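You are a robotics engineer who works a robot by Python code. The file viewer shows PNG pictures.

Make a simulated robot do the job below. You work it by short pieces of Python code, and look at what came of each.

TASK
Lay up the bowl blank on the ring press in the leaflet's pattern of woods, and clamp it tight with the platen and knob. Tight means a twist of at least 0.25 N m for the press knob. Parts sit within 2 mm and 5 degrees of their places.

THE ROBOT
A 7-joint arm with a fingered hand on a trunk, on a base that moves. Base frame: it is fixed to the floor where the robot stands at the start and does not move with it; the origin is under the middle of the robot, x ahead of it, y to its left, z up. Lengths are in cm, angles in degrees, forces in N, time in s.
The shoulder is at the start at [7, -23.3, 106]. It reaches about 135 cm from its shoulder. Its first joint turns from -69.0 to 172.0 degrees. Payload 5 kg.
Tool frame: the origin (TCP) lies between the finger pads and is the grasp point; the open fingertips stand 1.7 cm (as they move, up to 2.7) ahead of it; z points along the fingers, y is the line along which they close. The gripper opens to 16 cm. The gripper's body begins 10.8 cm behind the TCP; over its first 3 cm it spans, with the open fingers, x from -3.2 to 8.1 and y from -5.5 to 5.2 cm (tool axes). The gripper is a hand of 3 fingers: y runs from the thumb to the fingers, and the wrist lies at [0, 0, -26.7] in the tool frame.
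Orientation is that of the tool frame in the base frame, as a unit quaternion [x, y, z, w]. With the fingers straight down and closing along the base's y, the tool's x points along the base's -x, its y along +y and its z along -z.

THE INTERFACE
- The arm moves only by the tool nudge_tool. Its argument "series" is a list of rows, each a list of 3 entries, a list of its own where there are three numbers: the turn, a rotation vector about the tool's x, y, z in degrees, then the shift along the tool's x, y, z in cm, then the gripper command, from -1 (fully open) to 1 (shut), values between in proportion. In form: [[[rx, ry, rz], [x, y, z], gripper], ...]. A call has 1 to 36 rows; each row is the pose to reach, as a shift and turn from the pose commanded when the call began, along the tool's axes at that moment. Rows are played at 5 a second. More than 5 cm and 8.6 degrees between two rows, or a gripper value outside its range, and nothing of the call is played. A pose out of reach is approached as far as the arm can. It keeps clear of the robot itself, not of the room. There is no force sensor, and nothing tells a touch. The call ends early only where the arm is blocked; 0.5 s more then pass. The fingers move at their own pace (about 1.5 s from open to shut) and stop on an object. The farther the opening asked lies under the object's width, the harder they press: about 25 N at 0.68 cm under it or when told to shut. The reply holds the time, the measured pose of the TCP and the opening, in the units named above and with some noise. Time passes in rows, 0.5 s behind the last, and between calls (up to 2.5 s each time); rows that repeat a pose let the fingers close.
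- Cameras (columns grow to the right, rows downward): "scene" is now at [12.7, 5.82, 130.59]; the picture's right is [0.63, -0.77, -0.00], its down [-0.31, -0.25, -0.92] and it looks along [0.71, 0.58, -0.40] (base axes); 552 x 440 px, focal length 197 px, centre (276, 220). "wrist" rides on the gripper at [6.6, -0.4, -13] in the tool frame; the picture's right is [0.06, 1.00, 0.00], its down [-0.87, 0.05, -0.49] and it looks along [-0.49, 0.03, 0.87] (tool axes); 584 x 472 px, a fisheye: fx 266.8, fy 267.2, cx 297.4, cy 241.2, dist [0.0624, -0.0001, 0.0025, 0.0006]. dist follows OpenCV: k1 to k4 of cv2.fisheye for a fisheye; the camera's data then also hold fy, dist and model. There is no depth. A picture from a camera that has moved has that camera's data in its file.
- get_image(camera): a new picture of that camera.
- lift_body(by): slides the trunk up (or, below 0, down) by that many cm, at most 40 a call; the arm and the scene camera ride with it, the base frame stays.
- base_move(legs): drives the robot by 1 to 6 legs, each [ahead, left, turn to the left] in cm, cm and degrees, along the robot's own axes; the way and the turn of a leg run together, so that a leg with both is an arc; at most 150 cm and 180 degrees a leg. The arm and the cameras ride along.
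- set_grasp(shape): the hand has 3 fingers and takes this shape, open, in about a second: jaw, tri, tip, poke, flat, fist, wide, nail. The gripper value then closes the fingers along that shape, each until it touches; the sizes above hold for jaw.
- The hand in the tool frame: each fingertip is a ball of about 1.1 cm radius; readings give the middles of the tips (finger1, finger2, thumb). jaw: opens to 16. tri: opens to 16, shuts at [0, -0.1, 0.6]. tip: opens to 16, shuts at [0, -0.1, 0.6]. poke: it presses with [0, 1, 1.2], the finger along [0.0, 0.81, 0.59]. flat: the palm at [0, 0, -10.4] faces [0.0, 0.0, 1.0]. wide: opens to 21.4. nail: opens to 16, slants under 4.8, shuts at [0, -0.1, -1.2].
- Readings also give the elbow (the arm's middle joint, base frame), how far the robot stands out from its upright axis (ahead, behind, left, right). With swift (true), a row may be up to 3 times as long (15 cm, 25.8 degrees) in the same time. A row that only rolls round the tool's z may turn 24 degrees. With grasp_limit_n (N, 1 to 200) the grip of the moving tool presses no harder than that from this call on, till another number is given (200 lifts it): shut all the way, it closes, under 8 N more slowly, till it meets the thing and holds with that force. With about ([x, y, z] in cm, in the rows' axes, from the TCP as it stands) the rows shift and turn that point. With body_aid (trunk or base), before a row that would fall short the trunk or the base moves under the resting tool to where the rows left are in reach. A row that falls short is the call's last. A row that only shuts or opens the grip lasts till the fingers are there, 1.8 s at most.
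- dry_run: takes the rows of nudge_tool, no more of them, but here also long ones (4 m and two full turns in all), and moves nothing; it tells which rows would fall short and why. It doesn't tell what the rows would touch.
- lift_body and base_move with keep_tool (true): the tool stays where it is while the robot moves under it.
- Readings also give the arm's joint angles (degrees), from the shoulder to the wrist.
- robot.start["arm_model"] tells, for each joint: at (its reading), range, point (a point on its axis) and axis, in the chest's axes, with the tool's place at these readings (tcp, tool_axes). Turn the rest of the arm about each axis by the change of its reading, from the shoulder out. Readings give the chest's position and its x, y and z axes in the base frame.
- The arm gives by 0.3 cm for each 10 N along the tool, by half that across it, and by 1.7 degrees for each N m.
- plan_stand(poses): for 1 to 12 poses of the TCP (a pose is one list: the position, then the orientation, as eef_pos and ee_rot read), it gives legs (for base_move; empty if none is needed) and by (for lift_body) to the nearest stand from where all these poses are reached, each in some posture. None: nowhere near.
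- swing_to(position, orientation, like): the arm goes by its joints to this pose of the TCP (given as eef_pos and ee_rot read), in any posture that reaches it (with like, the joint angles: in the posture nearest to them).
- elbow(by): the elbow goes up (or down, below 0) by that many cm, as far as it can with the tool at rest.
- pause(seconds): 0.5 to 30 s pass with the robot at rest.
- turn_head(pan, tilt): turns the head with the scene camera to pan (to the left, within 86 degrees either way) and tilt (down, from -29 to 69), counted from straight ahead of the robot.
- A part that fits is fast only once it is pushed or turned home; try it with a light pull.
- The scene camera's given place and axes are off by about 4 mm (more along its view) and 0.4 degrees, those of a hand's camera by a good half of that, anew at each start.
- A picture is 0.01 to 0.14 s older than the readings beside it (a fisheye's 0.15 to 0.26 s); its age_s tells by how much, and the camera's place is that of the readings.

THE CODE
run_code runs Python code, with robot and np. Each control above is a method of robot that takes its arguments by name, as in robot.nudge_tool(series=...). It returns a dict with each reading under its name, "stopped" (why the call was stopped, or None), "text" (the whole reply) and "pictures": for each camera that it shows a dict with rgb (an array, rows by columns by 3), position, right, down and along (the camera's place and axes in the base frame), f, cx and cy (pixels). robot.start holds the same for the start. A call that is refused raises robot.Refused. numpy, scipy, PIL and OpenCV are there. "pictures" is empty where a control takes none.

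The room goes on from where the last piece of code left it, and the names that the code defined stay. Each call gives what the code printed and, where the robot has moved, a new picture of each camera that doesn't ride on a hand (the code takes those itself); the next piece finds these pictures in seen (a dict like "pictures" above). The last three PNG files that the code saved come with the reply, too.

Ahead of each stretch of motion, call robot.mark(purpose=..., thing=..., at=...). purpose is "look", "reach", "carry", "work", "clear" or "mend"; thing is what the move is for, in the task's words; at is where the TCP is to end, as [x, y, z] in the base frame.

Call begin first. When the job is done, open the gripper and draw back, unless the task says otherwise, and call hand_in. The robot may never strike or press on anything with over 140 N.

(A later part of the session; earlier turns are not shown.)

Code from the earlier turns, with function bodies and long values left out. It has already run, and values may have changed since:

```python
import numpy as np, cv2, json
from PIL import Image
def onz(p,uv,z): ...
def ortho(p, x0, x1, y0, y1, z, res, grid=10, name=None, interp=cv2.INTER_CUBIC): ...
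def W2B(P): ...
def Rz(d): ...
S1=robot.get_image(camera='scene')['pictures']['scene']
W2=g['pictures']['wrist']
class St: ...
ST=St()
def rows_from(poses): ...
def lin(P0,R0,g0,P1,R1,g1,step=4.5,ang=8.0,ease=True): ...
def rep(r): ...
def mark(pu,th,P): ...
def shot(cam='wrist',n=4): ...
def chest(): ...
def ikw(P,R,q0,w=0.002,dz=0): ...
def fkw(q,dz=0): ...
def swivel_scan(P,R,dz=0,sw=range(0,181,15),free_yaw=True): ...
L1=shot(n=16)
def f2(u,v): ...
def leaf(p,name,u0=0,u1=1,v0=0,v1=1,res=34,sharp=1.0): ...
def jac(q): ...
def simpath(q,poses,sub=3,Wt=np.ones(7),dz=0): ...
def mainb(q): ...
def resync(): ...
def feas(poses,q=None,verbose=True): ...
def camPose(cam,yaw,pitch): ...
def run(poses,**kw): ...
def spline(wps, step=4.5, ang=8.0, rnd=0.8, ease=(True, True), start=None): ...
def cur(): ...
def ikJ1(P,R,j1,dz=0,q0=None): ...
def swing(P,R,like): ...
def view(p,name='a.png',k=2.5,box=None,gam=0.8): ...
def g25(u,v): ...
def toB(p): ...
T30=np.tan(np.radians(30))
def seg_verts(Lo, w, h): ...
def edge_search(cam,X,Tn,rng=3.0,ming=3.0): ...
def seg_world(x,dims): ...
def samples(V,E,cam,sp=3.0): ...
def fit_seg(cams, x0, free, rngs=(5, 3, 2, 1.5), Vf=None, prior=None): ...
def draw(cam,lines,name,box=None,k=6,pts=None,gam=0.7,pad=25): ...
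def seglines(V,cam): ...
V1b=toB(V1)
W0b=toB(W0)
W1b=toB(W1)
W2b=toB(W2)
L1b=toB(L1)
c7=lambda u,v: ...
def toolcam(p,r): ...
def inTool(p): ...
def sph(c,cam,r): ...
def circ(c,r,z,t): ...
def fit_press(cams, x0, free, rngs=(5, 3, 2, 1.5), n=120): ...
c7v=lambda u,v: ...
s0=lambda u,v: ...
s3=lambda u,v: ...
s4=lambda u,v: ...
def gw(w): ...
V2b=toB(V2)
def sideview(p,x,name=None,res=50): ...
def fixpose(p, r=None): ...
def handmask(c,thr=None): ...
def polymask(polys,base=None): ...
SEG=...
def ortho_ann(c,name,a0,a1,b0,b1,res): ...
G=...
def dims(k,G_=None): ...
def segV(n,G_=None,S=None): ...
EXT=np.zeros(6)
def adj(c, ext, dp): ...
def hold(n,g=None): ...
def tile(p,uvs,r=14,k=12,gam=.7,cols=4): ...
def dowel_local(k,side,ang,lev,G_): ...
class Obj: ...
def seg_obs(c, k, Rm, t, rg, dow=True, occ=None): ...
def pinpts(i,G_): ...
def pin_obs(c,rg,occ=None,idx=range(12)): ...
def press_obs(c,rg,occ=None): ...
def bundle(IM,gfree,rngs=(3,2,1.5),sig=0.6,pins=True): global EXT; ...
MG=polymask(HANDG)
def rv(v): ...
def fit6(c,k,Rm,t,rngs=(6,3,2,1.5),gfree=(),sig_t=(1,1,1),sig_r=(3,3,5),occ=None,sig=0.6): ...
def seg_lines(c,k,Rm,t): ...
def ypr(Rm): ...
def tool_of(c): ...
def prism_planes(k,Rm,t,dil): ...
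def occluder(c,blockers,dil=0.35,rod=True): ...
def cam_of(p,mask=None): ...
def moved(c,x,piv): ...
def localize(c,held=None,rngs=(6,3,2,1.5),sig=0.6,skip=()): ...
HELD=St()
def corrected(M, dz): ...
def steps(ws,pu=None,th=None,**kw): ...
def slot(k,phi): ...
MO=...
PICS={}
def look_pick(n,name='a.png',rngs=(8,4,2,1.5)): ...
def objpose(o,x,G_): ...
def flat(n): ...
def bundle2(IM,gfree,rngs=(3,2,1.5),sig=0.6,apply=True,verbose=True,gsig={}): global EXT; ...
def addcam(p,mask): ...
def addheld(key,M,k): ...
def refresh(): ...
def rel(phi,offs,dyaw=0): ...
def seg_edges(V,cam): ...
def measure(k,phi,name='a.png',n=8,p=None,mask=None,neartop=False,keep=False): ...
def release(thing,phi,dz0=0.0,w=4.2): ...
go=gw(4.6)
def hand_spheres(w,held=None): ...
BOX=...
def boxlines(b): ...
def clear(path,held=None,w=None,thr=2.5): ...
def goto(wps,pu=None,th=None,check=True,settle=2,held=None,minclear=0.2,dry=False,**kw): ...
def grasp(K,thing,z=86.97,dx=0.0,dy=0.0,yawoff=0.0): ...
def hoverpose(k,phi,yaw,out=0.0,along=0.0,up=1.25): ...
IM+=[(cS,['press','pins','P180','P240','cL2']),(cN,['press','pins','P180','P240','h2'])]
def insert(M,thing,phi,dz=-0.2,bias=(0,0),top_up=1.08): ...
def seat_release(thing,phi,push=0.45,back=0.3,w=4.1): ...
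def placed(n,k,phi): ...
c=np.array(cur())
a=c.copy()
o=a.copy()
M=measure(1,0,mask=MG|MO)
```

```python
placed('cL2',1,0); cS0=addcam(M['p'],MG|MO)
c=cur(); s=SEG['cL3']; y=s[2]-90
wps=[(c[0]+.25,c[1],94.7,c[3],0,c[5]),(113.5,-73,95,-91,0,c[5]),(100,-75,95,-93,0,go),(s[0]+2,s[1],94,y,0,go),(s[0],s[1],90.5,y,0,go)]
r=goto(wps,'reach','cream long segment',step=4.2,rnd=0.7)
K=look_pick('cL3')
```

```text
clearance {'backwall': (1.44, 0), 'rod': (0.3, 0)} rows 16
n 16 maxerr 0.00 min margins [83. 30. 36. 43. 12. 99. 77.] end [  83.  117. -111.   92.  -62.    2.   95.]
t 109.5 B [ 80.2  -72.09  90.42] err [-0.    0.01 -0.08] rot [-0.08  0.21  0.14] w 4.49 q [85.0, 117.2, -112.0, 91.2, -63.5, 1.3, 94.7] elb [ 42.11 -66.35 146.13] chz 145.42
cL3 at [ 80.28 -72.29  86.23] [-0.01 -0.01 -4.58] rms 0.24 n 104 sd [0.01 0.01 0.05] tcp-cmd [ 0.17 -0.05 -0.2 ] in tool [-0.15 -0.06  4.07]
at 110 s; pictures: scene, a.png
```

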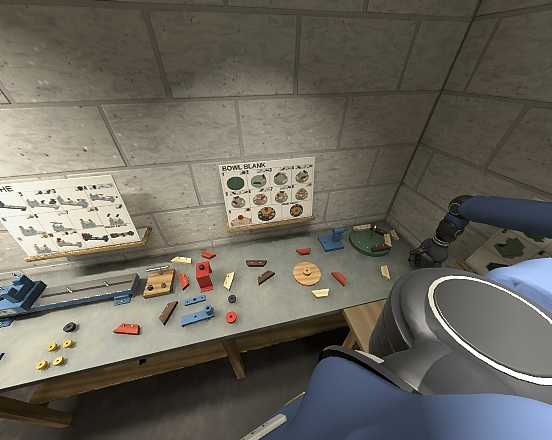

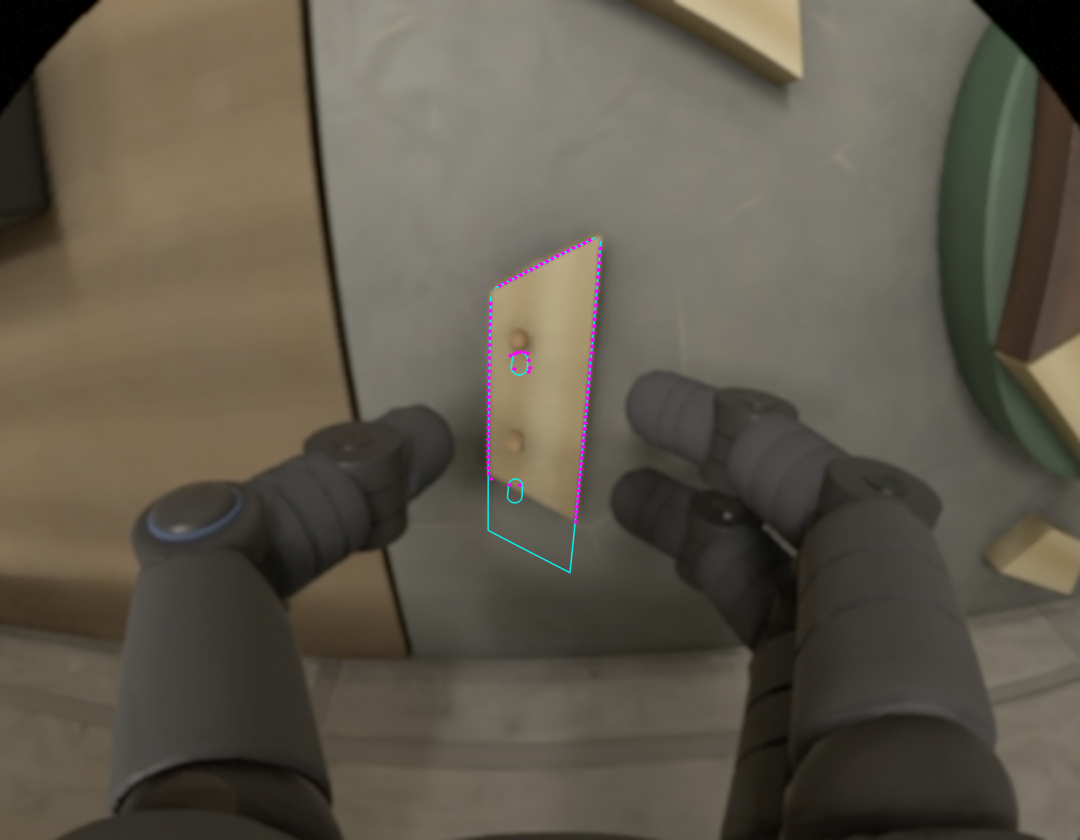

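```python
def fit_dims(cams,x0,k):
    # free a,b,phi,L,w with the bench height fixed
    x=np.array([x0[0],x0[1],G['zt'],x0[2],*dims(k)]); x[6]=1.62
    return fit_seg(cams,x,[0,1,3,4,5],rngs=(5,3,2,1.5))
cK=K['c']; cK2=cam_of(PICS['cL2'][-1],MO)
x,e,o=fit_dims([cK,cK2],[80.1,-71.5,-4.6],2); print('cL3',x,e)
A=lambda c:adj(c,EXT,c.get('dp',np.zeros(6)))
cP=cam_of(PICS['cL1'][0],MO)
for n,cs in [('cM2',[L1b,W2b]),('cM1',[W1b,W2b,W0b]),('dL3',[W1b,W2b]),('dM1',[W1b,W2b]),('dM2',[W1b,W2b]),('rM1',[W1b,W2b]),('rM2',[W2b]),('rS3',[L1b,W2b]),('rS2',[V1b,V2b])]:
    for k in (1,2,3):
        if (k==3)!=(n[1]=='S'): continue
        x,e,o=fit_dims([A(c) for c in cs],SEG[n],k); print(n,k,x,'%.2f'%e)
```

```text
cL3 [ 80.36 -71.41  85.24  -4.53  10.05   3.22   1.62] 0.30231547324876695
cM2 1 [ 115.1    41.36   85.24 -200.54   10.11    2.51    1.62] 0.52
cM2 2 [ 115.1    41.36   85.24 -200.54   10.11    2.51    1.62] 0.52
cM1 1 [  96.81   17.35   85.24 -108.73   10.26    2.73    1.62] 0.41
cM1 2 [  96.81   17.35   85.24 -108.74   10.26    2.73    1.62] 0.41
dL3 1 [104.4    3.39  85.24 -11.97  11.26   2.96   1.62] 0.36
dL3 2 [104.4    3.39  85.24 -11.97  11.26   2.96   1.62] 0.36
dM1 1 [  95.42    0.39   85.24 -152.82   10.01    3.21    1.62] 0.15
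dM1 2 [  95.42    0.39   85.24 -152.82   10.01    3.21    1.62] 0.15
dM2 1 [  86.83   42.87   85.24 -111.97   10.81    3.9     1.62] 0.37
dM2 2 [  86.83   42.87   85.24 -111.97   10.81    3.9     1.62] 0.37
rM1 1 [  82.99   56.46   85.24 -196.67   10.65    3.14    1.62] 0.27
rM1 2 [  83.09   56.79   85.24 -196.69    9.97    3.15    1.62] 0.37
rM2 1 [101.44  38.45  85.24 104.92  10.05   3.02   1.62] 0.41
rM2 2 [101.44  38.45  85.24 104.93  10.05   3.02   1.62] 0.41
rS3 3 [115.65  28.48  85.24 -32.06   8.38   3.2    1.62] 0.16
rS2 3 [106.7  -23.53  85.24  -4.61   8.36   3.19   1.62] 0.16
at 110 s; pictures: none, as the robot has not moved
```

```python
i1=ortho(A(L1b),108,123,22,50,86.85,40,grid=2); i2=ortho(A(W2b),108,123,22,50,86.85,40,grid=2)
Image.fromarray(np.vstack([i1,i2])).save('a.png')
i1=ortho(A(W1b),88,110,-8,24,86.85,36,grid=2); i2=ortho(cP,88,110,-8,24,86.85,36,grid=2)
Image.fromarray(np.vstack([i1,i2])).save('b.png')
ortho(A(W1b),76,108,34,66,86.85,36,grid=2,name='c.png');
```

```text
at 110 s; pictures: a.png, b.png, c.png
```

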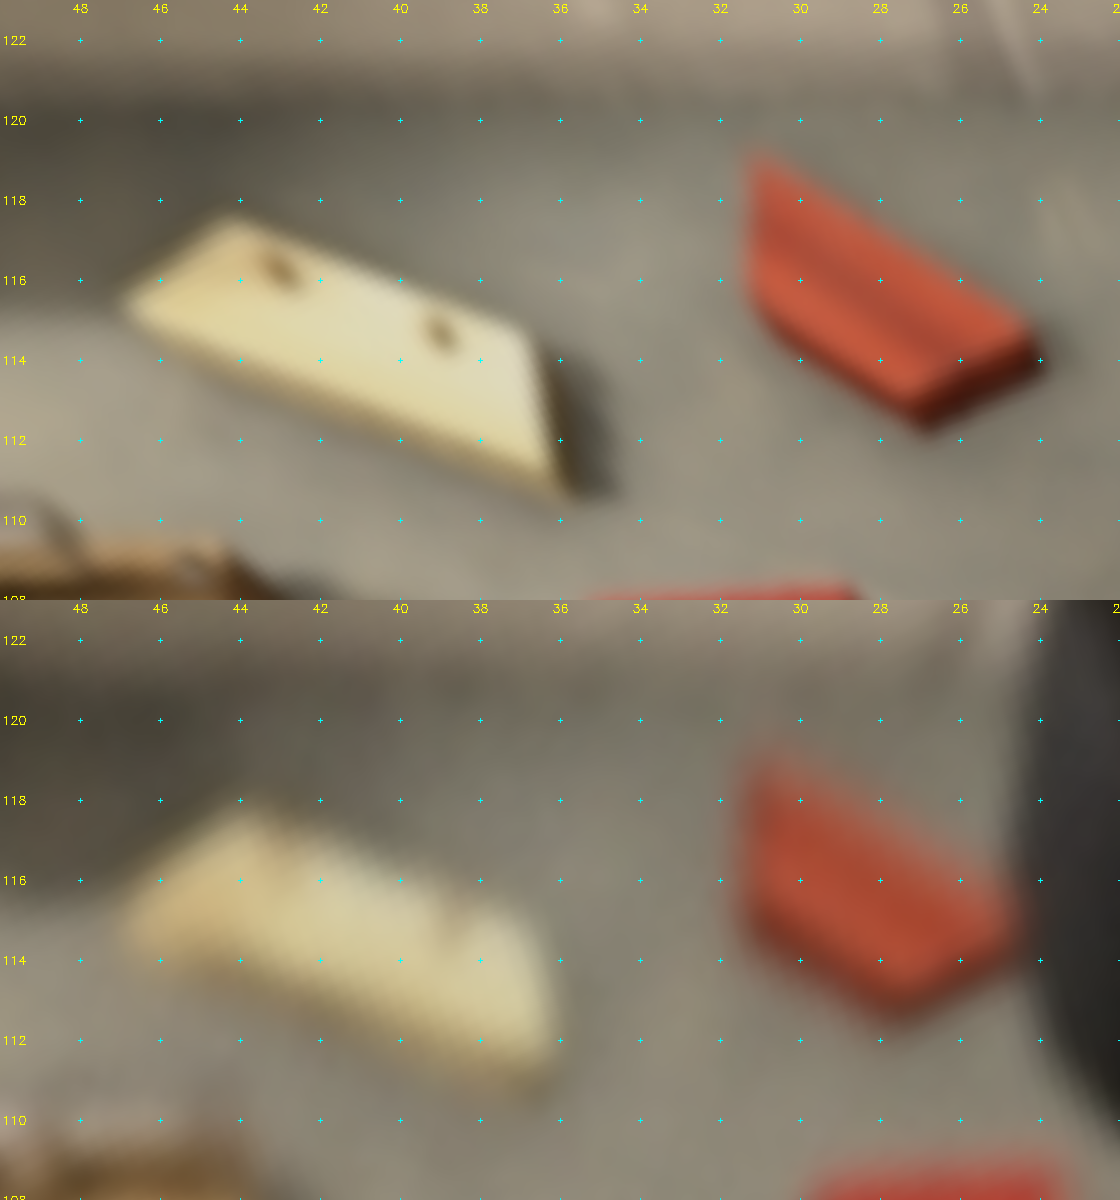

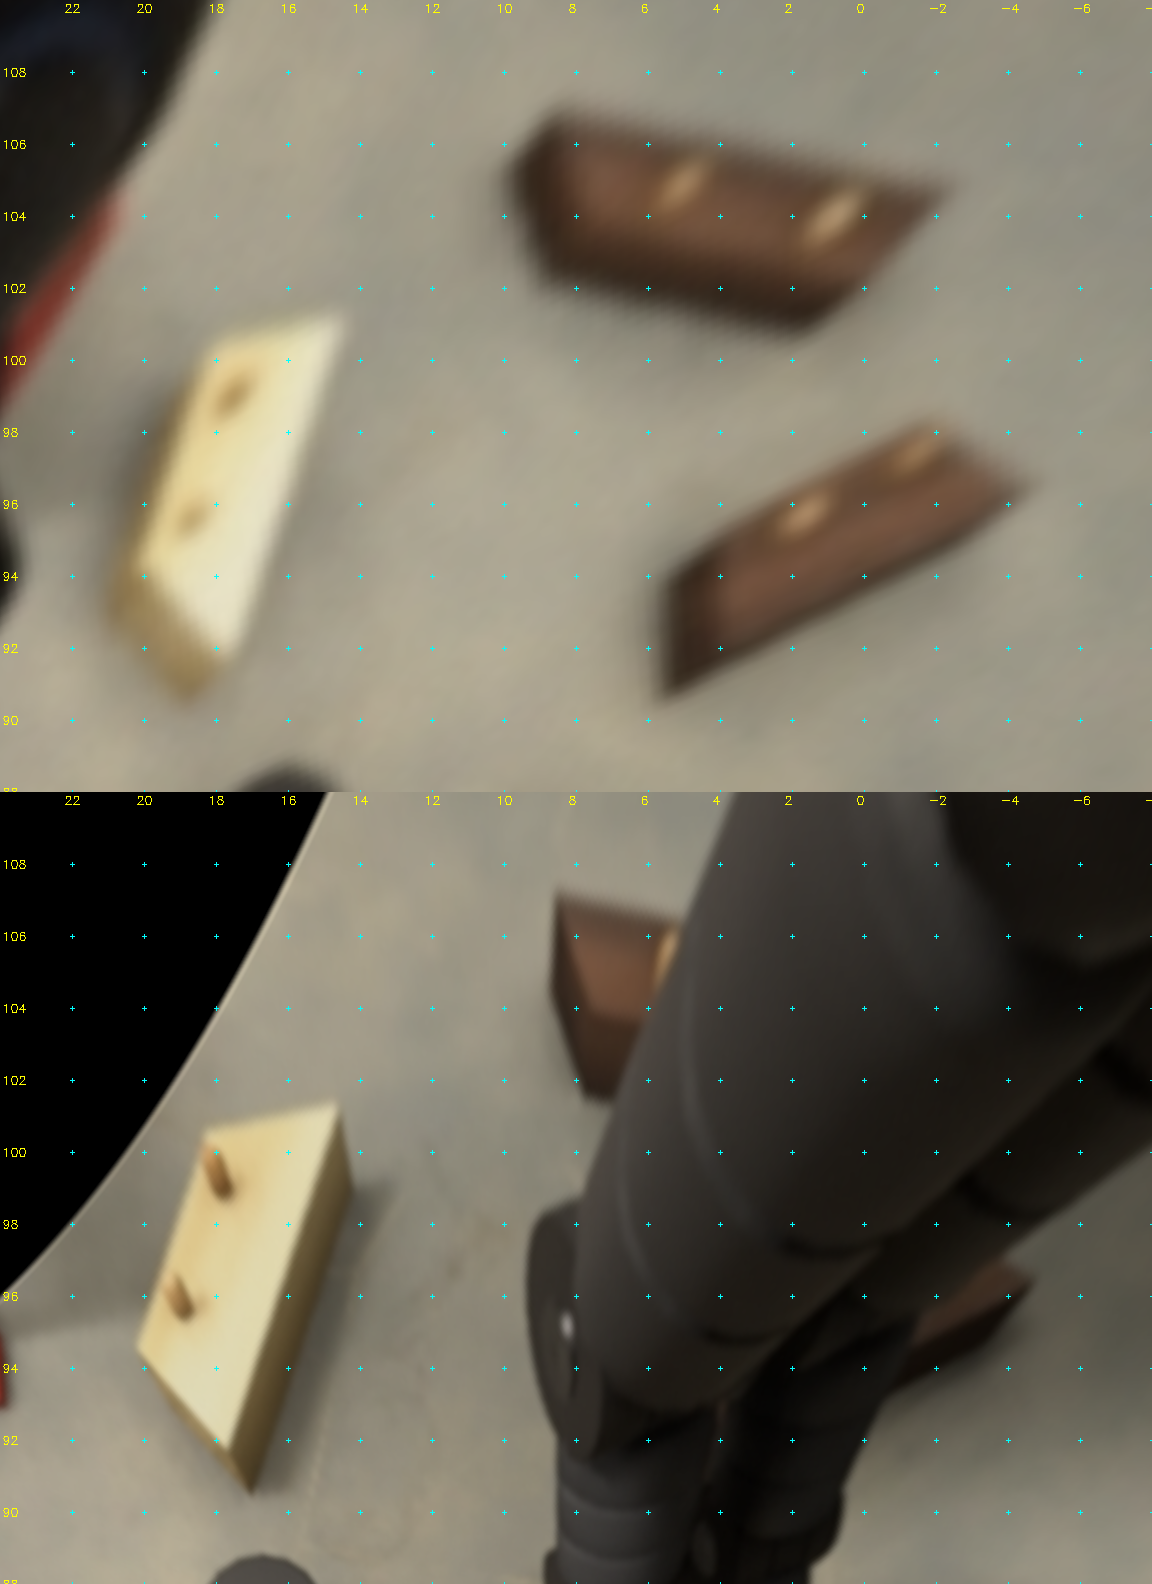

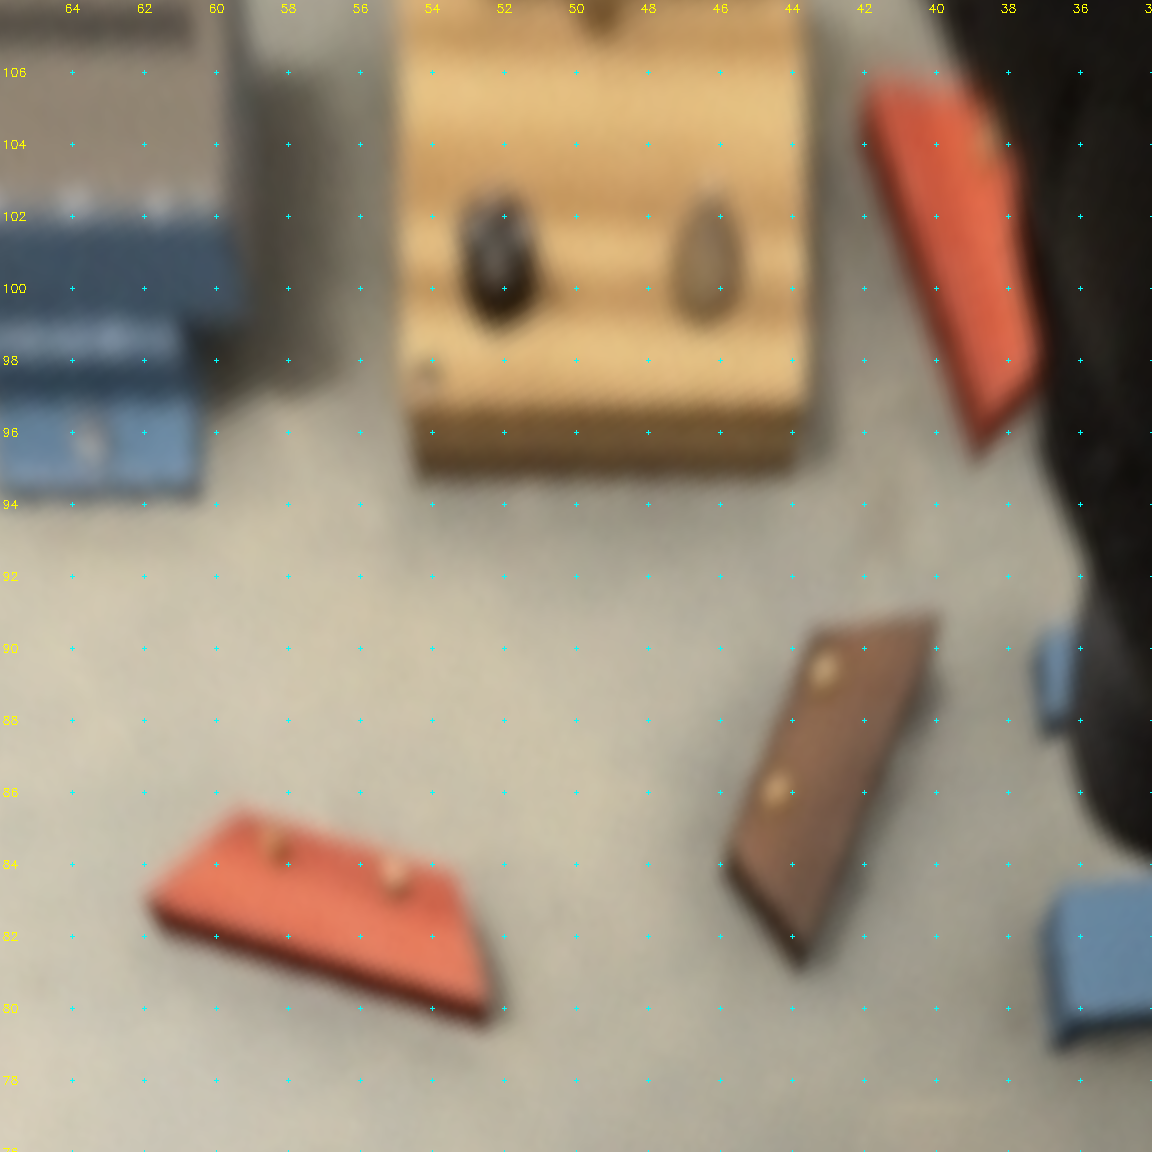

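```python
SEG['cL4']=[114.75,40.9,159.5,1]; SEG['cM3']=[80.36,-71.41,-4.53,2]; del SEG['cM2'],SEG['cL3']; PICS['cM3']=PICS.pop('cL3')
SEG['dL3']=[104.4,3.4,-12,1]; SEG['dM1']=[95.42,0.39,-152.8,2]; SEG['cM1']=[97.0,17.5,-108.7,2]; SEG['dM2']=[86.9,43.1,-112.3,2]; SEG['rM1']=[83.0,56.8,163.3,2]; SEG['rM2']=[101.4,38.7,105.5,2]; SEG['rS3']=[115.65,28.48,-32,3]
G.update(L2=10.03,w2=3.21,h2=1.62,ds2=1.72,du2=-0.72)
flat('cM3'); IM=[(c,[('cM3' if n=='cL3' else n) for n in ns]) for c,ns in IM]
cc=A(cS0); print('wall',onz(cc,[(30+782/2,50/2),(30+797/2,0+200/2),(30+770/2,360/2),(30+660/2,760/2)],G['zt']))
ortho(cc,108,128,-90,-50,G['zt'],30,grid=2,name='b.png')
c=cur(); s=SEG['dL3']; y=s[2]+90
wps=[(c[0]+1,c[1]+2,95,c[3]+8,0,go),(86,-35,95.5,-10,0,go),(96,-3,94,66,0,go),(s[0]-1.5,s[1],92.5,y,0,go),(s[0],s[1],90.5,y,0,go)]
r=goto(wps,'reach','third dark segment',step=4.2,rnd=0.7)
K=look_pick('dL3')
```

```text
wall [[121.72 -51.07  85.24]
 [122.9  -55.82  85.24]
 [123.03 -61.41  85.24]
 [123.78 -85.63  85.24]]
clearance {'shelf': (1.25, 24)} rows 27
n 27 maxerr 0.00 min margins [ 81.  29.  34.  20.   8. 103.  79.] end [  89.   53. -113.  102.  -67.   -5.   -5.]
t 115.8 B [104.41   3.2   90.4 ] err [ 0.01 -0.2  -0.1 ] rot [0.18 0.18 0.07] w 4.49 q [81.1, 55.2, -100.9, 102.1, -73.1, -9.0, -6.5] elb [ 90.35 -34.83 139.61] chz 145.78
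dL3 at [104.69   3.07  85.41] [ -0.01   0.01 -10.13] rms 0.46 n 110 sd [0.01 0.02 0.04] tcp-cmd [ 0.04 -0.22 -0.1 ] in tool [ 0.07 -0.27  4.99]
at 116 s; pictures: scene, b.png, a.png
```

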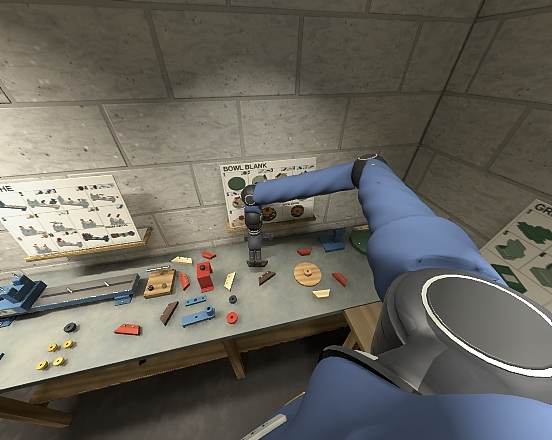

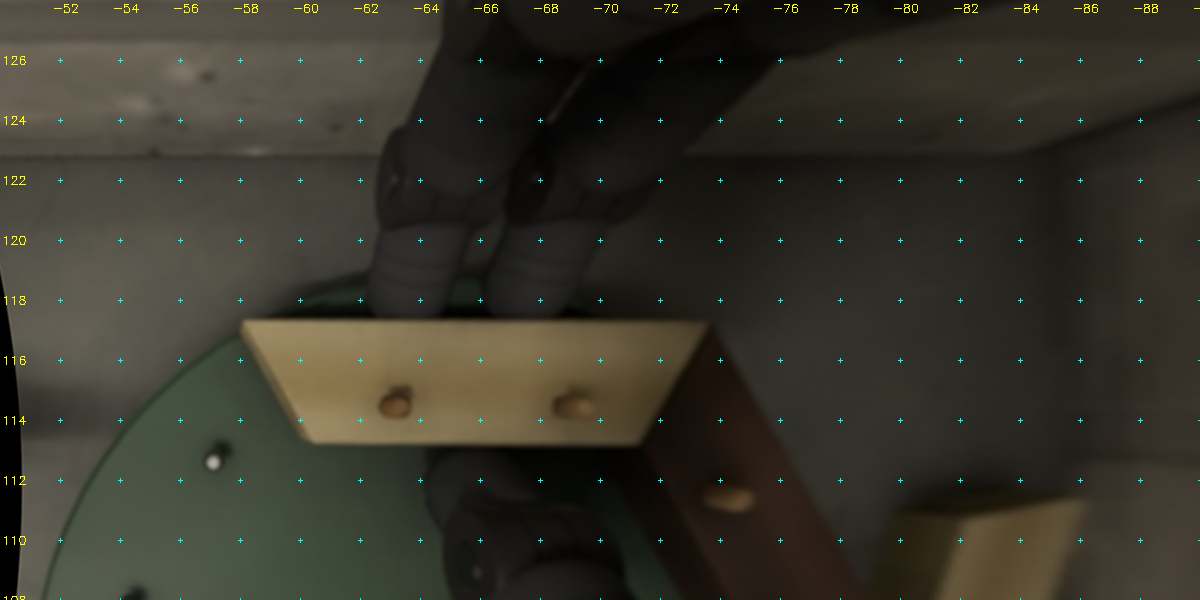

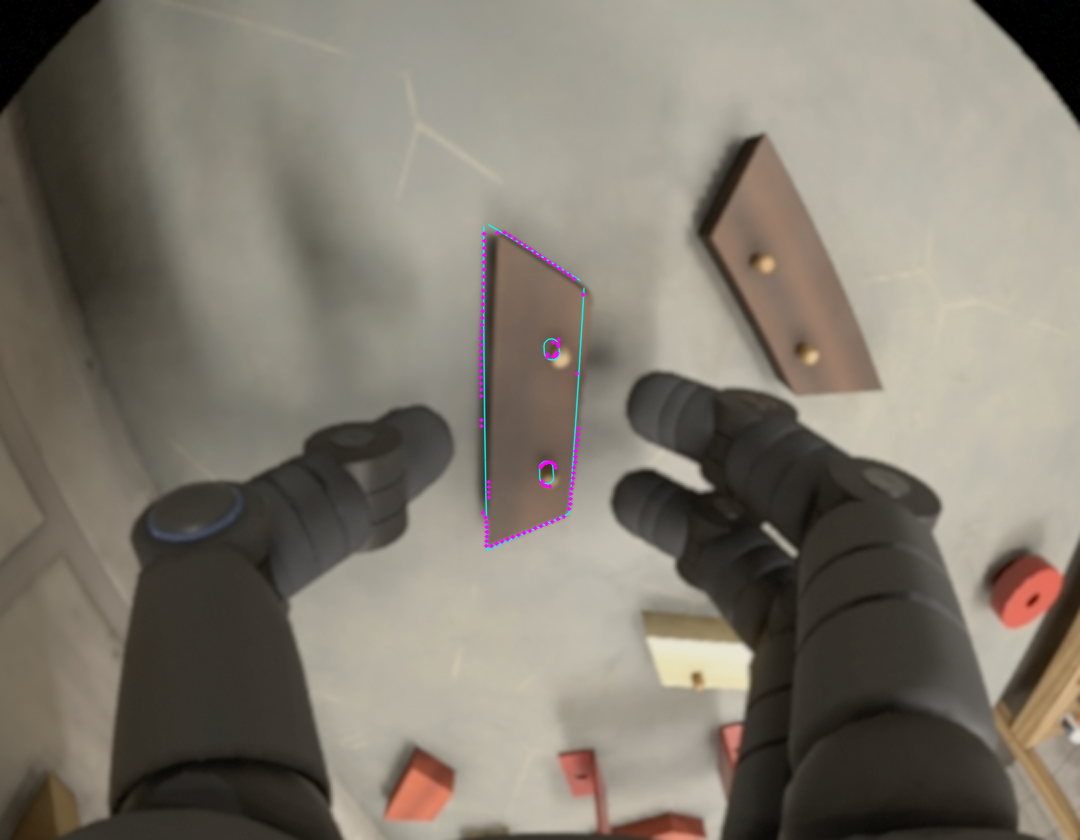

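```python
BOX['backwall']=(122.9,140,-100,150,0,200); BOX['sidewall']=(0,140,-100,-85.3,0,200)
def look_pick(n,name='a.png',p=None):
    p=p or shot(n=8); c=cam_of(p,MO); s=SEG[n]; k=s[3]; best=None
    for du,dv,rngs in [(0,0,(3,2,1.5)),(0,0,(8,4,2,1.5)),(.3,0,(4,2,1.5)),(-.3,0,(4,2,1.5)),(0,.4,(4,2,1.5)),(0,-.4,(4,2,1.5))]:
        t0=np.array([s[0],s[1],G['zt']-.08])+Rz(s[2])@[du,dv,0]
        Rm,t,inf=fit6(c,k,Rz(s[2]),t0,rngs=rngs,sig_t=(1,1,.15),sig_r=(.15,.15,5)); sc=len(inf['m'])*(1-inf['rms'])
        if best is None or sc>best[0]: best=(sc,Rm,t,inf)
    _,Rm,t,inf=best; Pt,Rt=tool_of(c); PICS.setdefault(n,[]).append(p)
    print(n,'at',t,ypr(Rm),'rms %.2f'%inf['rms'],'n',len(inf['m']),'tcp-cmd',Pt-W2B(ST.P),'in tool',Rt.T@(t-Pt))
    if name: draw(c,seg_lines(c,k,Rm,t),name,box=(30,0,570,420),k=2,pts=inf['m'])
    return dict(c=c,R=Rm,t=t,Pt=Pt,Rt=Rt,k=k,n=n,rms=inf['rms'])
K=look_pick('dL3')
```

```text
dL3 at [104.56   3.36  85.  ] [ -0.06  -0.02 -12.31] rms 0.26 n 149 tcp-cmd [ 0.04 -0.22 -0.1 ] in tool [-0.18 -0.08  5.4 ]
at 116 s; pictures: a.png
```

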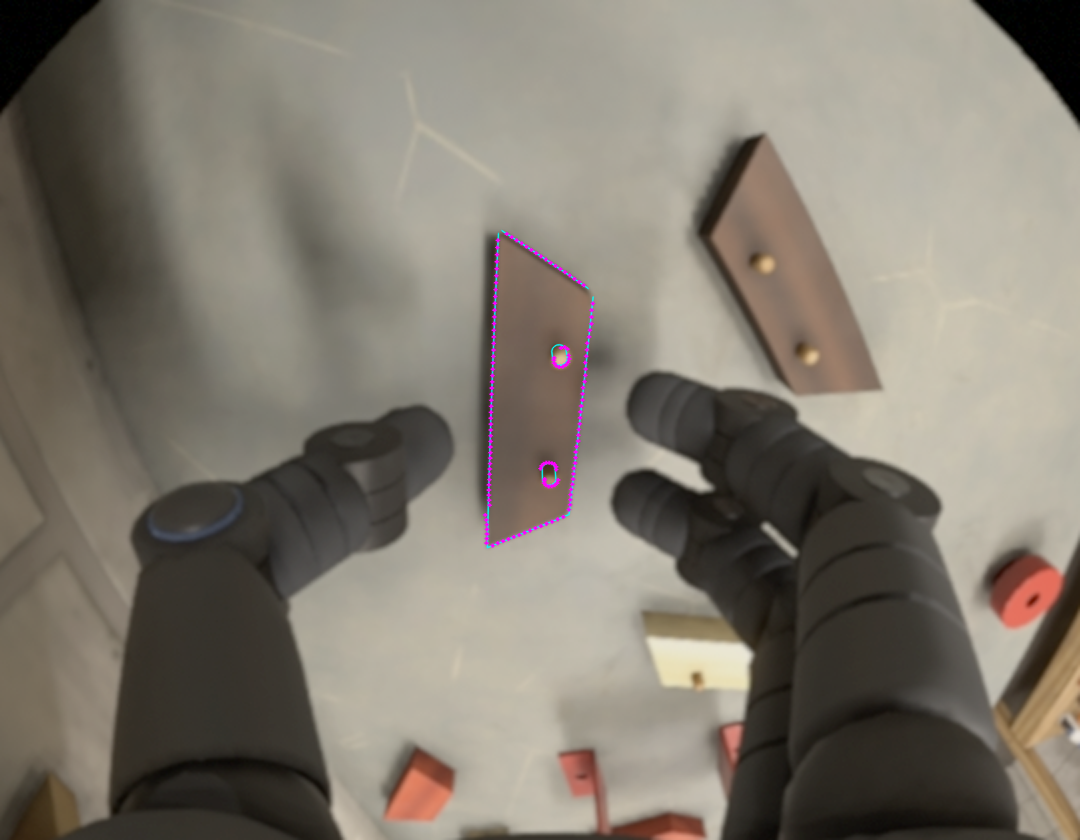

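```python
grasp(K,'third dark segment',z=86.93)
c=cur(); h=hoverpose(1,60,150,out=0.2,along=0.4,up=1.2); print(np.array(h))
wps=[(c[0]-.7,c[1],92.3,c[3],0,1),(97,-8,95,88,0,1),(95,-38,95.5,130,0,1),(101,-51,95.5,148,0,1),(h[0],h[1],95,h[3],0,1),h]
r=goto(wps,'carry','third dark segment',step=4.2,rnd=0.7,settle=3,held=1)
M=measure(1,60)
```

```text
clearance {'shelf': (1.23, 0)} rows 5
t 118.2 B [104.58   3.55  86.95] err [ 0.06 -0.02  0.02] rot [ 0.18  0.18 -0.12] w 2.57 q [78.4, 54.0, -101.2, 99.6, -70.6, -10.2, -7.5] elb [ 90.65 -34.07 137.96] chz 145.78
width 2.57 [[1.54, 2.29, 0.63], [-1.53, 2.33, 0.54], [0.02, -2.45, 0.41]]
[110.46 -55.66  91.15 149.74   0.     1.  ]
clearance {'shelf': (1.64, 0), 'blue': (2.18, 16), 'bluetip': (0.56, 17), 'rod': (1.32, 18)} rows 23
n 23 maxerr 0.00 min margins [ 73.  50.  31.  27.  10. 106.  35.] end [  89.   86. -113.   73.  -66.    7. -136.]
t 123.5 B [110.58 -55.63  91.18] err [0.11 0.03 0.03] rot [-0.09  0.07 -0.18] w 2.58 q [71.5, 86.8, -93.8, 73.0, -68.2, 4.9, -136.8] elb [ 70.29 -57.77 143.36] chz 145.73
held [-0.19 -0.07  1.87] rms 0.30 | cam [-0.21  0.13 -0.17  0.15  0.33  0.04] rms 0.27 n 483 pins 1 | tcp-cmd [-0.04 -0.09 -0.22] tcp z 90.93
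  off slot (out,along,up) [0.22 0.7  0.9 ] tilt/yaw [ 1.18 -0.58 -0.08]
at 124 s; pictures: scene, a.png
```

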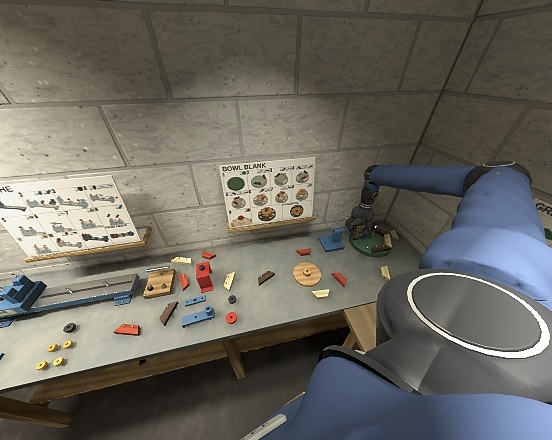

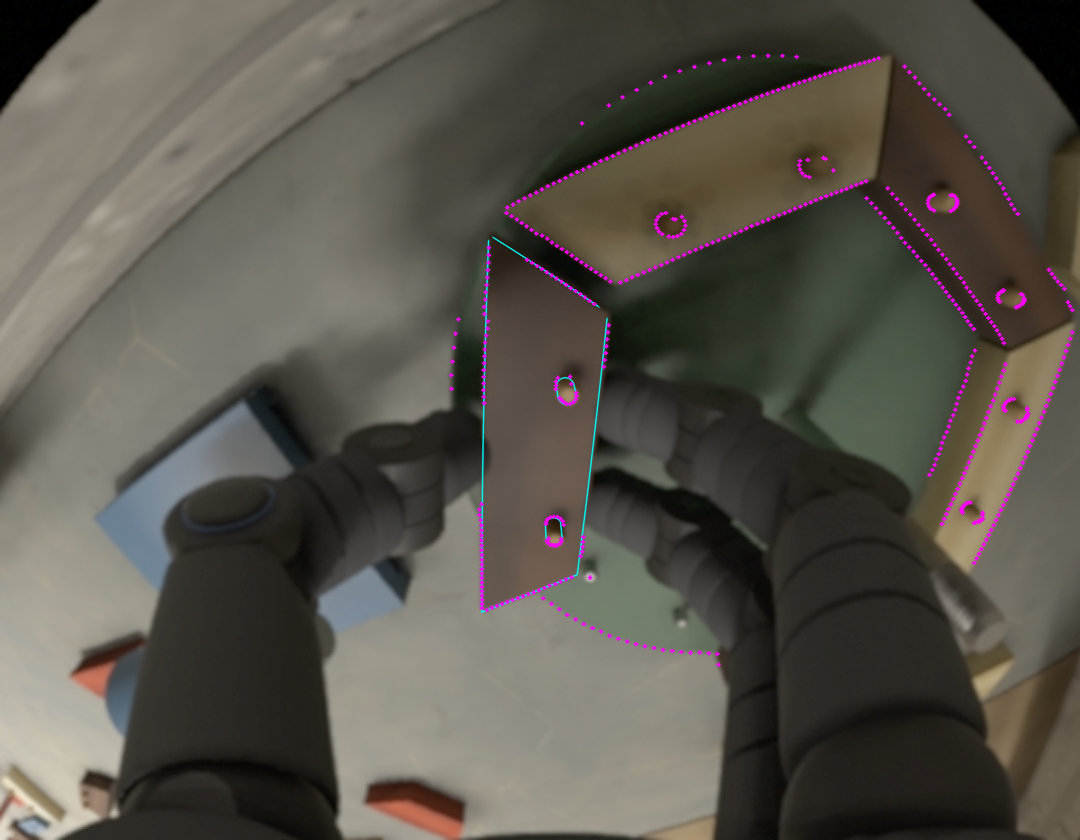

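```python
def measure(k,phi,name='a.png',n=8,p=None,mask=None,neartop=None,zprior=None,verbose=False):
    p=p or shot(n=n); c=cam_of(p,mask); Pt,Rt=tool_of(c); res=[]
    t0=HELD.t.copy()
    if zprior: t0[2]=zprior
    R0=Rz(ypr(Rt@HELD.R)[2])
    for nt in ((False,True) if neartop is None else (neartop,)):
        c['neartop']=nt; Rm,t,i1=fit6(c,k,R0,Pt+Rt@t0,sig_t=(.5,.5,.12),sig_r=(1.0,0.7,3)); res.append((i1['rms'],nt,Rm,t,i1))
        if verbose or neartop is None: print('   neartop',nt,Rt.T@(t-Pt),ypr(Rm)[:2],'rms %.3f n %d'%(i1['rms'],len(i1['m'])))
    _,nt,Rm,t,i1=min(res,key=lambda x:x[0])
    HELD.R=Rt.T@Rm; HELD.t=Rt.T@(t-Pt); c['neartop']=False
    c2,i2=localize(c,(k,Rm,t)); Pt,Rt=tool_of(c2); Rm=Rt@HELD.R; t=Pt+Rt@HELD.t
    Rs,ts=slot(k,phi); e=ypr(Rs.T@Rm)
    print('held',HELD.t,nt,'| cam',i2['x'],'rms %.2f n %d'%(i2['rms'],i2['n']),'| tcp-cmd',Pt-W2B(ST.P),'tcp over seat %.2f'%(Pt[2]-ts[2]))
    print('  off slot (out,along,up)',Rs.T@(t-ts),'tilt/yaw',e)
    if name:
        c2['neartop']=nt; L=seg_lines(c2,k,Rm,t); c2['neartop']=False
        draw(c2,L,name,box=(30,0,570,420),k=2,pts=np.vstack([i2['m'],i1['m']]))
    return dict(p=p,c=c2,R=Rm,t=t,d=t-ts,e=e,Pt=Pt,Rt=Rt,nt=nt,o=Rs.T@(t-ts))
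M=measure(1,60,p=M['p'],zprior=1.72,name=None)
c2=dict(M['c']); c2['neartop']=M['nt']; draw(c2,seg_lines(c2,1,M['R'],M['t']),'a.png',box=(255,100,350,320),k=6,gam=.5);
```

```text
neartop False [-0.18 -0.07  1.86] [ 0.7  -0.57] rms 0.313 n 125
   neartop True [-0.02 -0.04  1.66] [0.07 0.09] rms 0.235 n 130
held [-0.02 -0.04  1.66] True | cam [-0.21  0.13 -0.17  0.15  0.33  0.04] rms 0.27 n 481 | tcp-cmd [-0.04 -0.09 -0.22] tcp over seat 2.77
  off slot (out,along,up) [0.19 0.53 1.12] tilt/yaw [ 0.43  0.12 -0.1 ]
at 124 s; pictures: a.png
```

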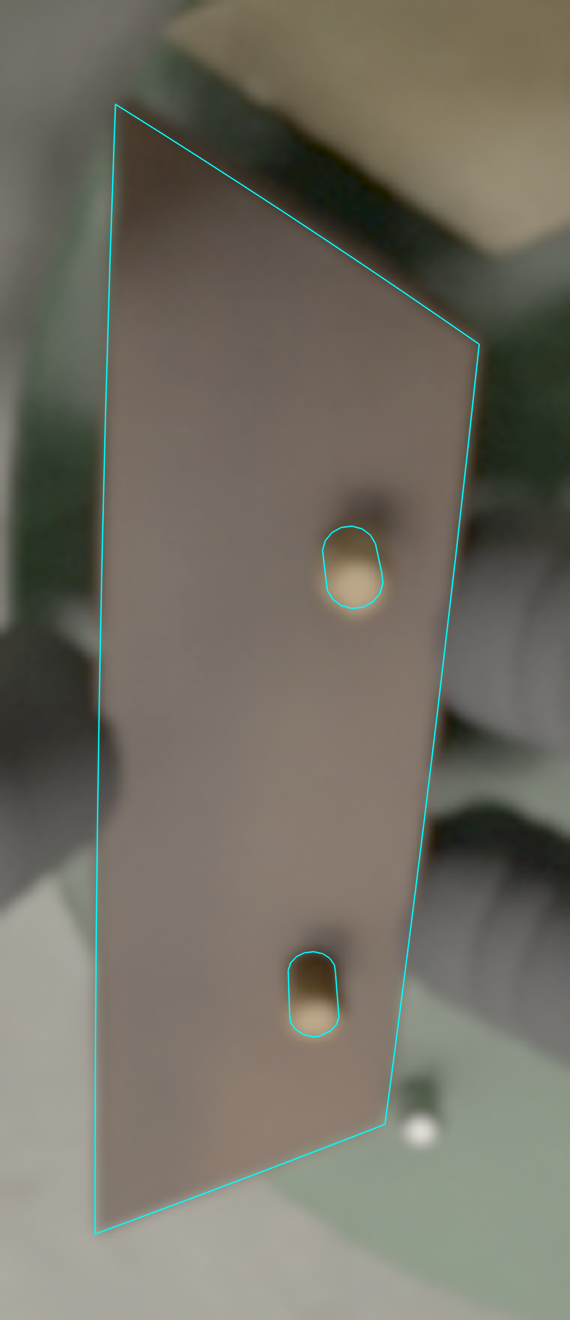

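```python
def insert(M,thing,phi,dz=0.45,bias=(0,0),top_up=1.1):
    c=np.array(cur()); w=np.array(corrected(M,dz)); up=M['d'][2]
    w[:2]+=(Rz(phi)@[bias[0],bias[1],0])[:2]
    top=w.copy(); top[2]=w[2]-dz+min(up,top_up)
    ws=[c+(top-c)*t for t in (0.55,1.0,1.0)]+[top+(w-top)*t for t in (0.25,0.6,1,1,1,1)]
    return steps(ws,'work',thing)
r=insert(M,'third dark segment',60,bias=(0.03,0.04)); M=measure(1,60)
```

```text
t 125.4 B [110.74 -56.07  90.58] err [-0.07 -0.03  0.1 ] rot [-0.19  0.13 -0.28] w 2.59 q [70.9, 86.3, -94.0, 71.9, -67.6, 5.3, -137.3] elb [ 70.59 -57.39 143.41] chz 145.73
   neartop False [ 0.12 -0.02  1.5 ] [0.04 0.56] rms 0.307 n 137
   neartop True [ 0.21 -0.03  1.46] [ 1.43 -0.03] rms 0.345 n 132
held [ 0.12 -0.02  1.5 ] False | cam [-0.11  0.02 -0.13  0.2   0.36 -0.  ] rms 0.27 n 455 | tcp-cmd [-0.02 -0.01 -0.11] tcp over seat 2.22
  off slot (out,along,up) [ 0.09 -0.08  0.72] tilt/yaw [ 0.45  0.57 -0.23]
at 125 s; pictures: scene, a.png
```

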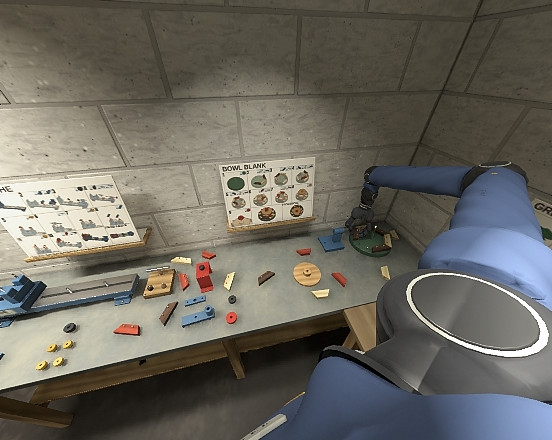

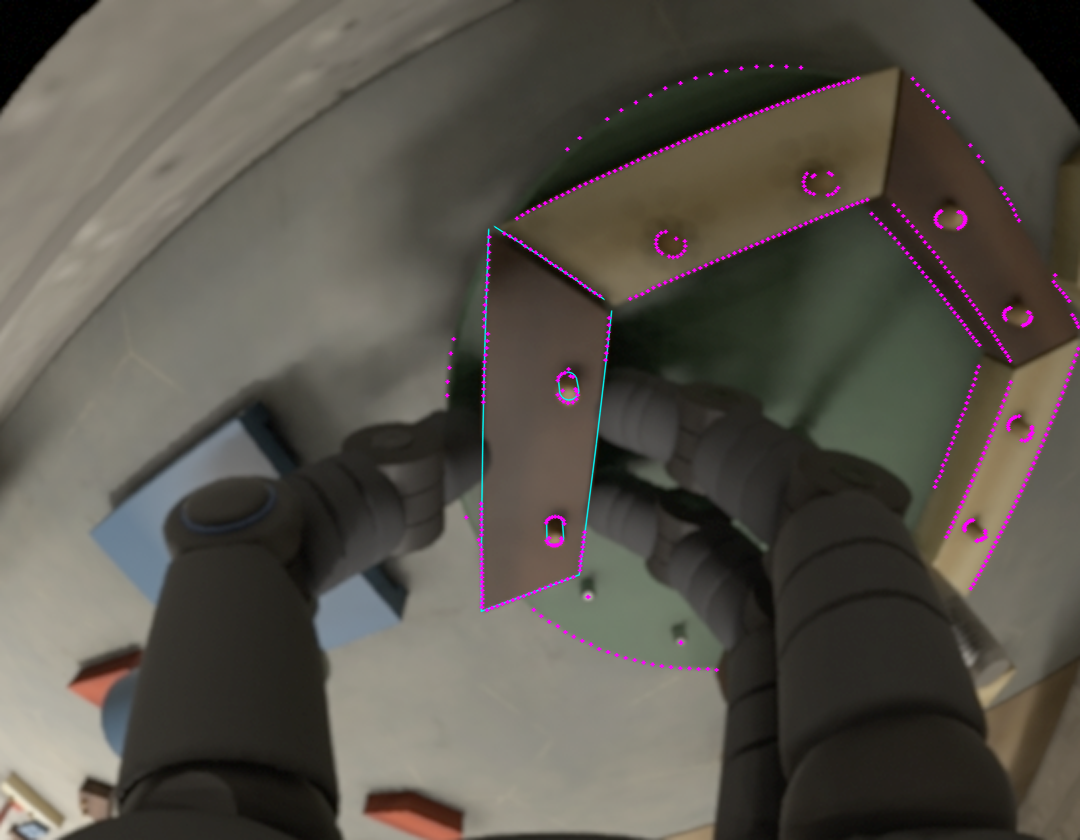

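```python
def check(k,phi,name='a.png',mask=None,n=6):
    # held pose kept from the hover; only edges away from neighbours may adjust it
    p=shot(n=n); c=cam_of(p,mask); Pt,Rt=tool_of(c); held=(k,Rt@HELD.R,Pt+Rt@HELD.t)
    c2,i2=localize(c,held); Pt,Rt=tool_of(c2); Rm=Rt@HELD.R; t=Pt+Rt@HELD.t; Rs,ts=slot(k,phi)
    Lo,w_,h=dims(k); xl=lambda X:(X-Pt)@Rt[:,0]; yl=lambda X:(X-t)@Rm[:,0]
    near=lambda X:(np.abs((X-t)@Rm[:,1])>Lo/2-w_*T30-0.05)&(xl(X)>0)&(np.abs(yl(X))<w_/2-0.03)
    Rf,tf,i1=fit6(c2,k,Rm,t,rngs=(3,2,1.5),sig_t=(.15,.15,.12),sig_r=(1,.7,1),occ=near)
    print('cam',i2['x'],'rms %.2f'%i2['rms'],'| tcp-cmd',Pt-W2B(ST.P),'| rigid',Rs.T@(t-ts),'| refit',Rs.T@(tf-ts),ypr(Rs.T@Rf),'rms %.2f'%i1['rms'])
    if name: c2['neartop']=True; L=seg_lines(c2,k,Rf,tf); c2['neartop']=False; draw(c2,L,name,box=(30,0,570,420),k=2,pts=np.vstack([i2['m'],i1['m']]))
    return dict(p=p,c=c2,R=Rm,t=t,d=t-ts,e=ypr(Rs.T@Rm),Pt=Pt,Rt=Rt,o=Rs.T@(t-ts),of=Rs.T@(tf-ts))
HELD.t=np.array([-0.02,-0.04,1.66])
def push(C,thing,phi,extra=0.5):
    d=C['o'][2]+extra
    return steps(rel(phi,[(0,0,-d*t) for t in (0.3,0.65,1,1,1,1)]),'work',thing)
r=push(dict(o=[0,0,0.56]),'third dark segment',60); C=check(1,60)
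```

```text
t 126.7 B [110.89 -55.99  89.82] err [0.08 0.05 0.4 ] rot [-0.12  0.23 -0.28] w 2.6 q [70.1, 85.7, -94.2, 71.1, -66.7, 5.9, -137.5] elb [ 70.95 -57.07 142.85] chz 145.69
cam [-0.25  0.05 -0.16  0.26  0.3  -0.12] rms 0.26 | tcp-cmd [-0.04 -0.05  0.24] | rigid [ 0.07  0.05 -0.15] | refit [ 0.05  0.03 -0.09] [ 0.46  0.49 -0.07] rms 0.28
at 127 s; pictures: scene, a.png
```

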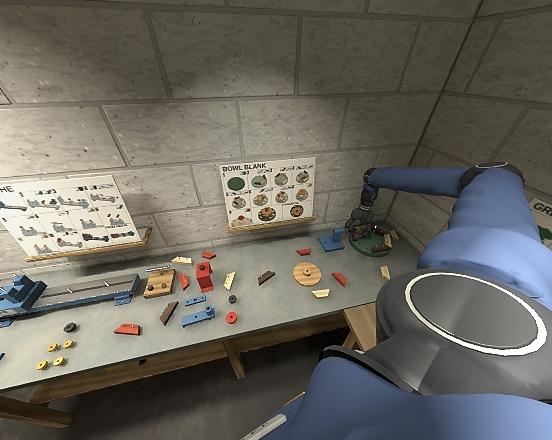

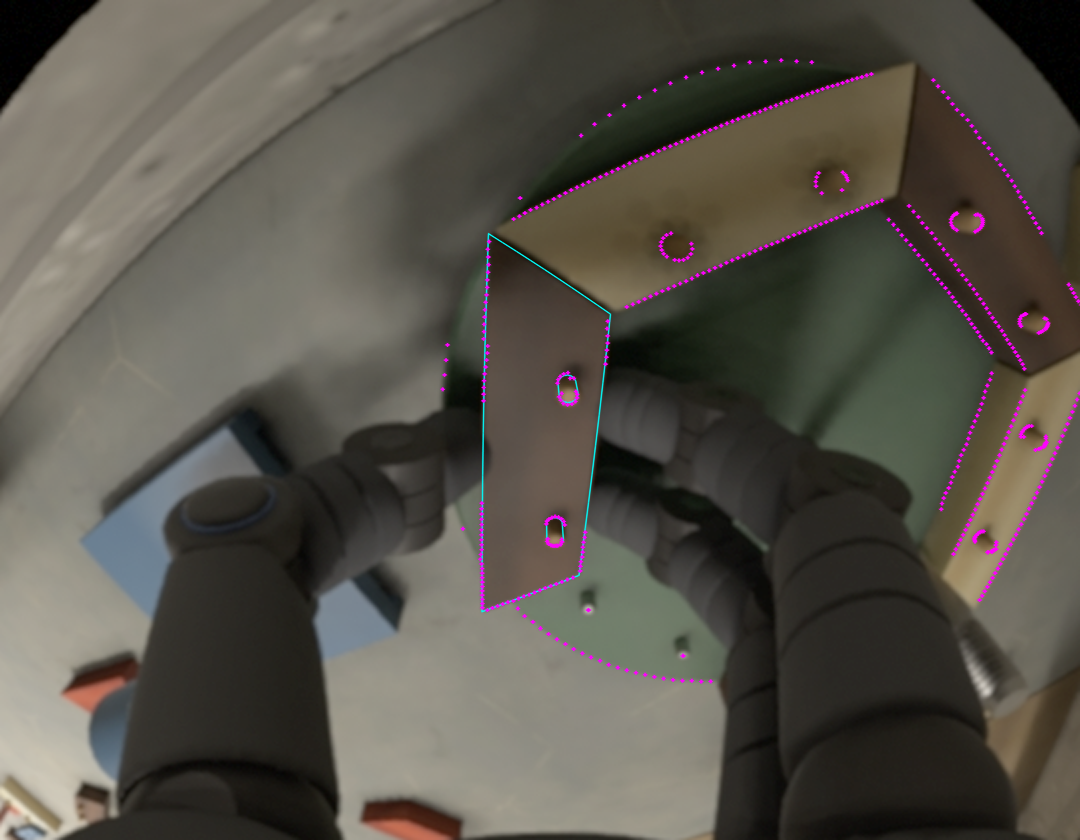

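```python
placed('dL3',1,60); cS60=addcam(C['p'],MG); cS60['neartop']=True
view(L1,'a.png',k=6,box=(350,20,584,120),gam=.7)
view(S1,'b.png',k=9,box=(85,175,215,240),gam=.8)
view(W2,'c.png',k=9,box=(155,175,270,270),gam=.8)
```

```text
at 127 s; pictures: a.png, b.png, c.png
```

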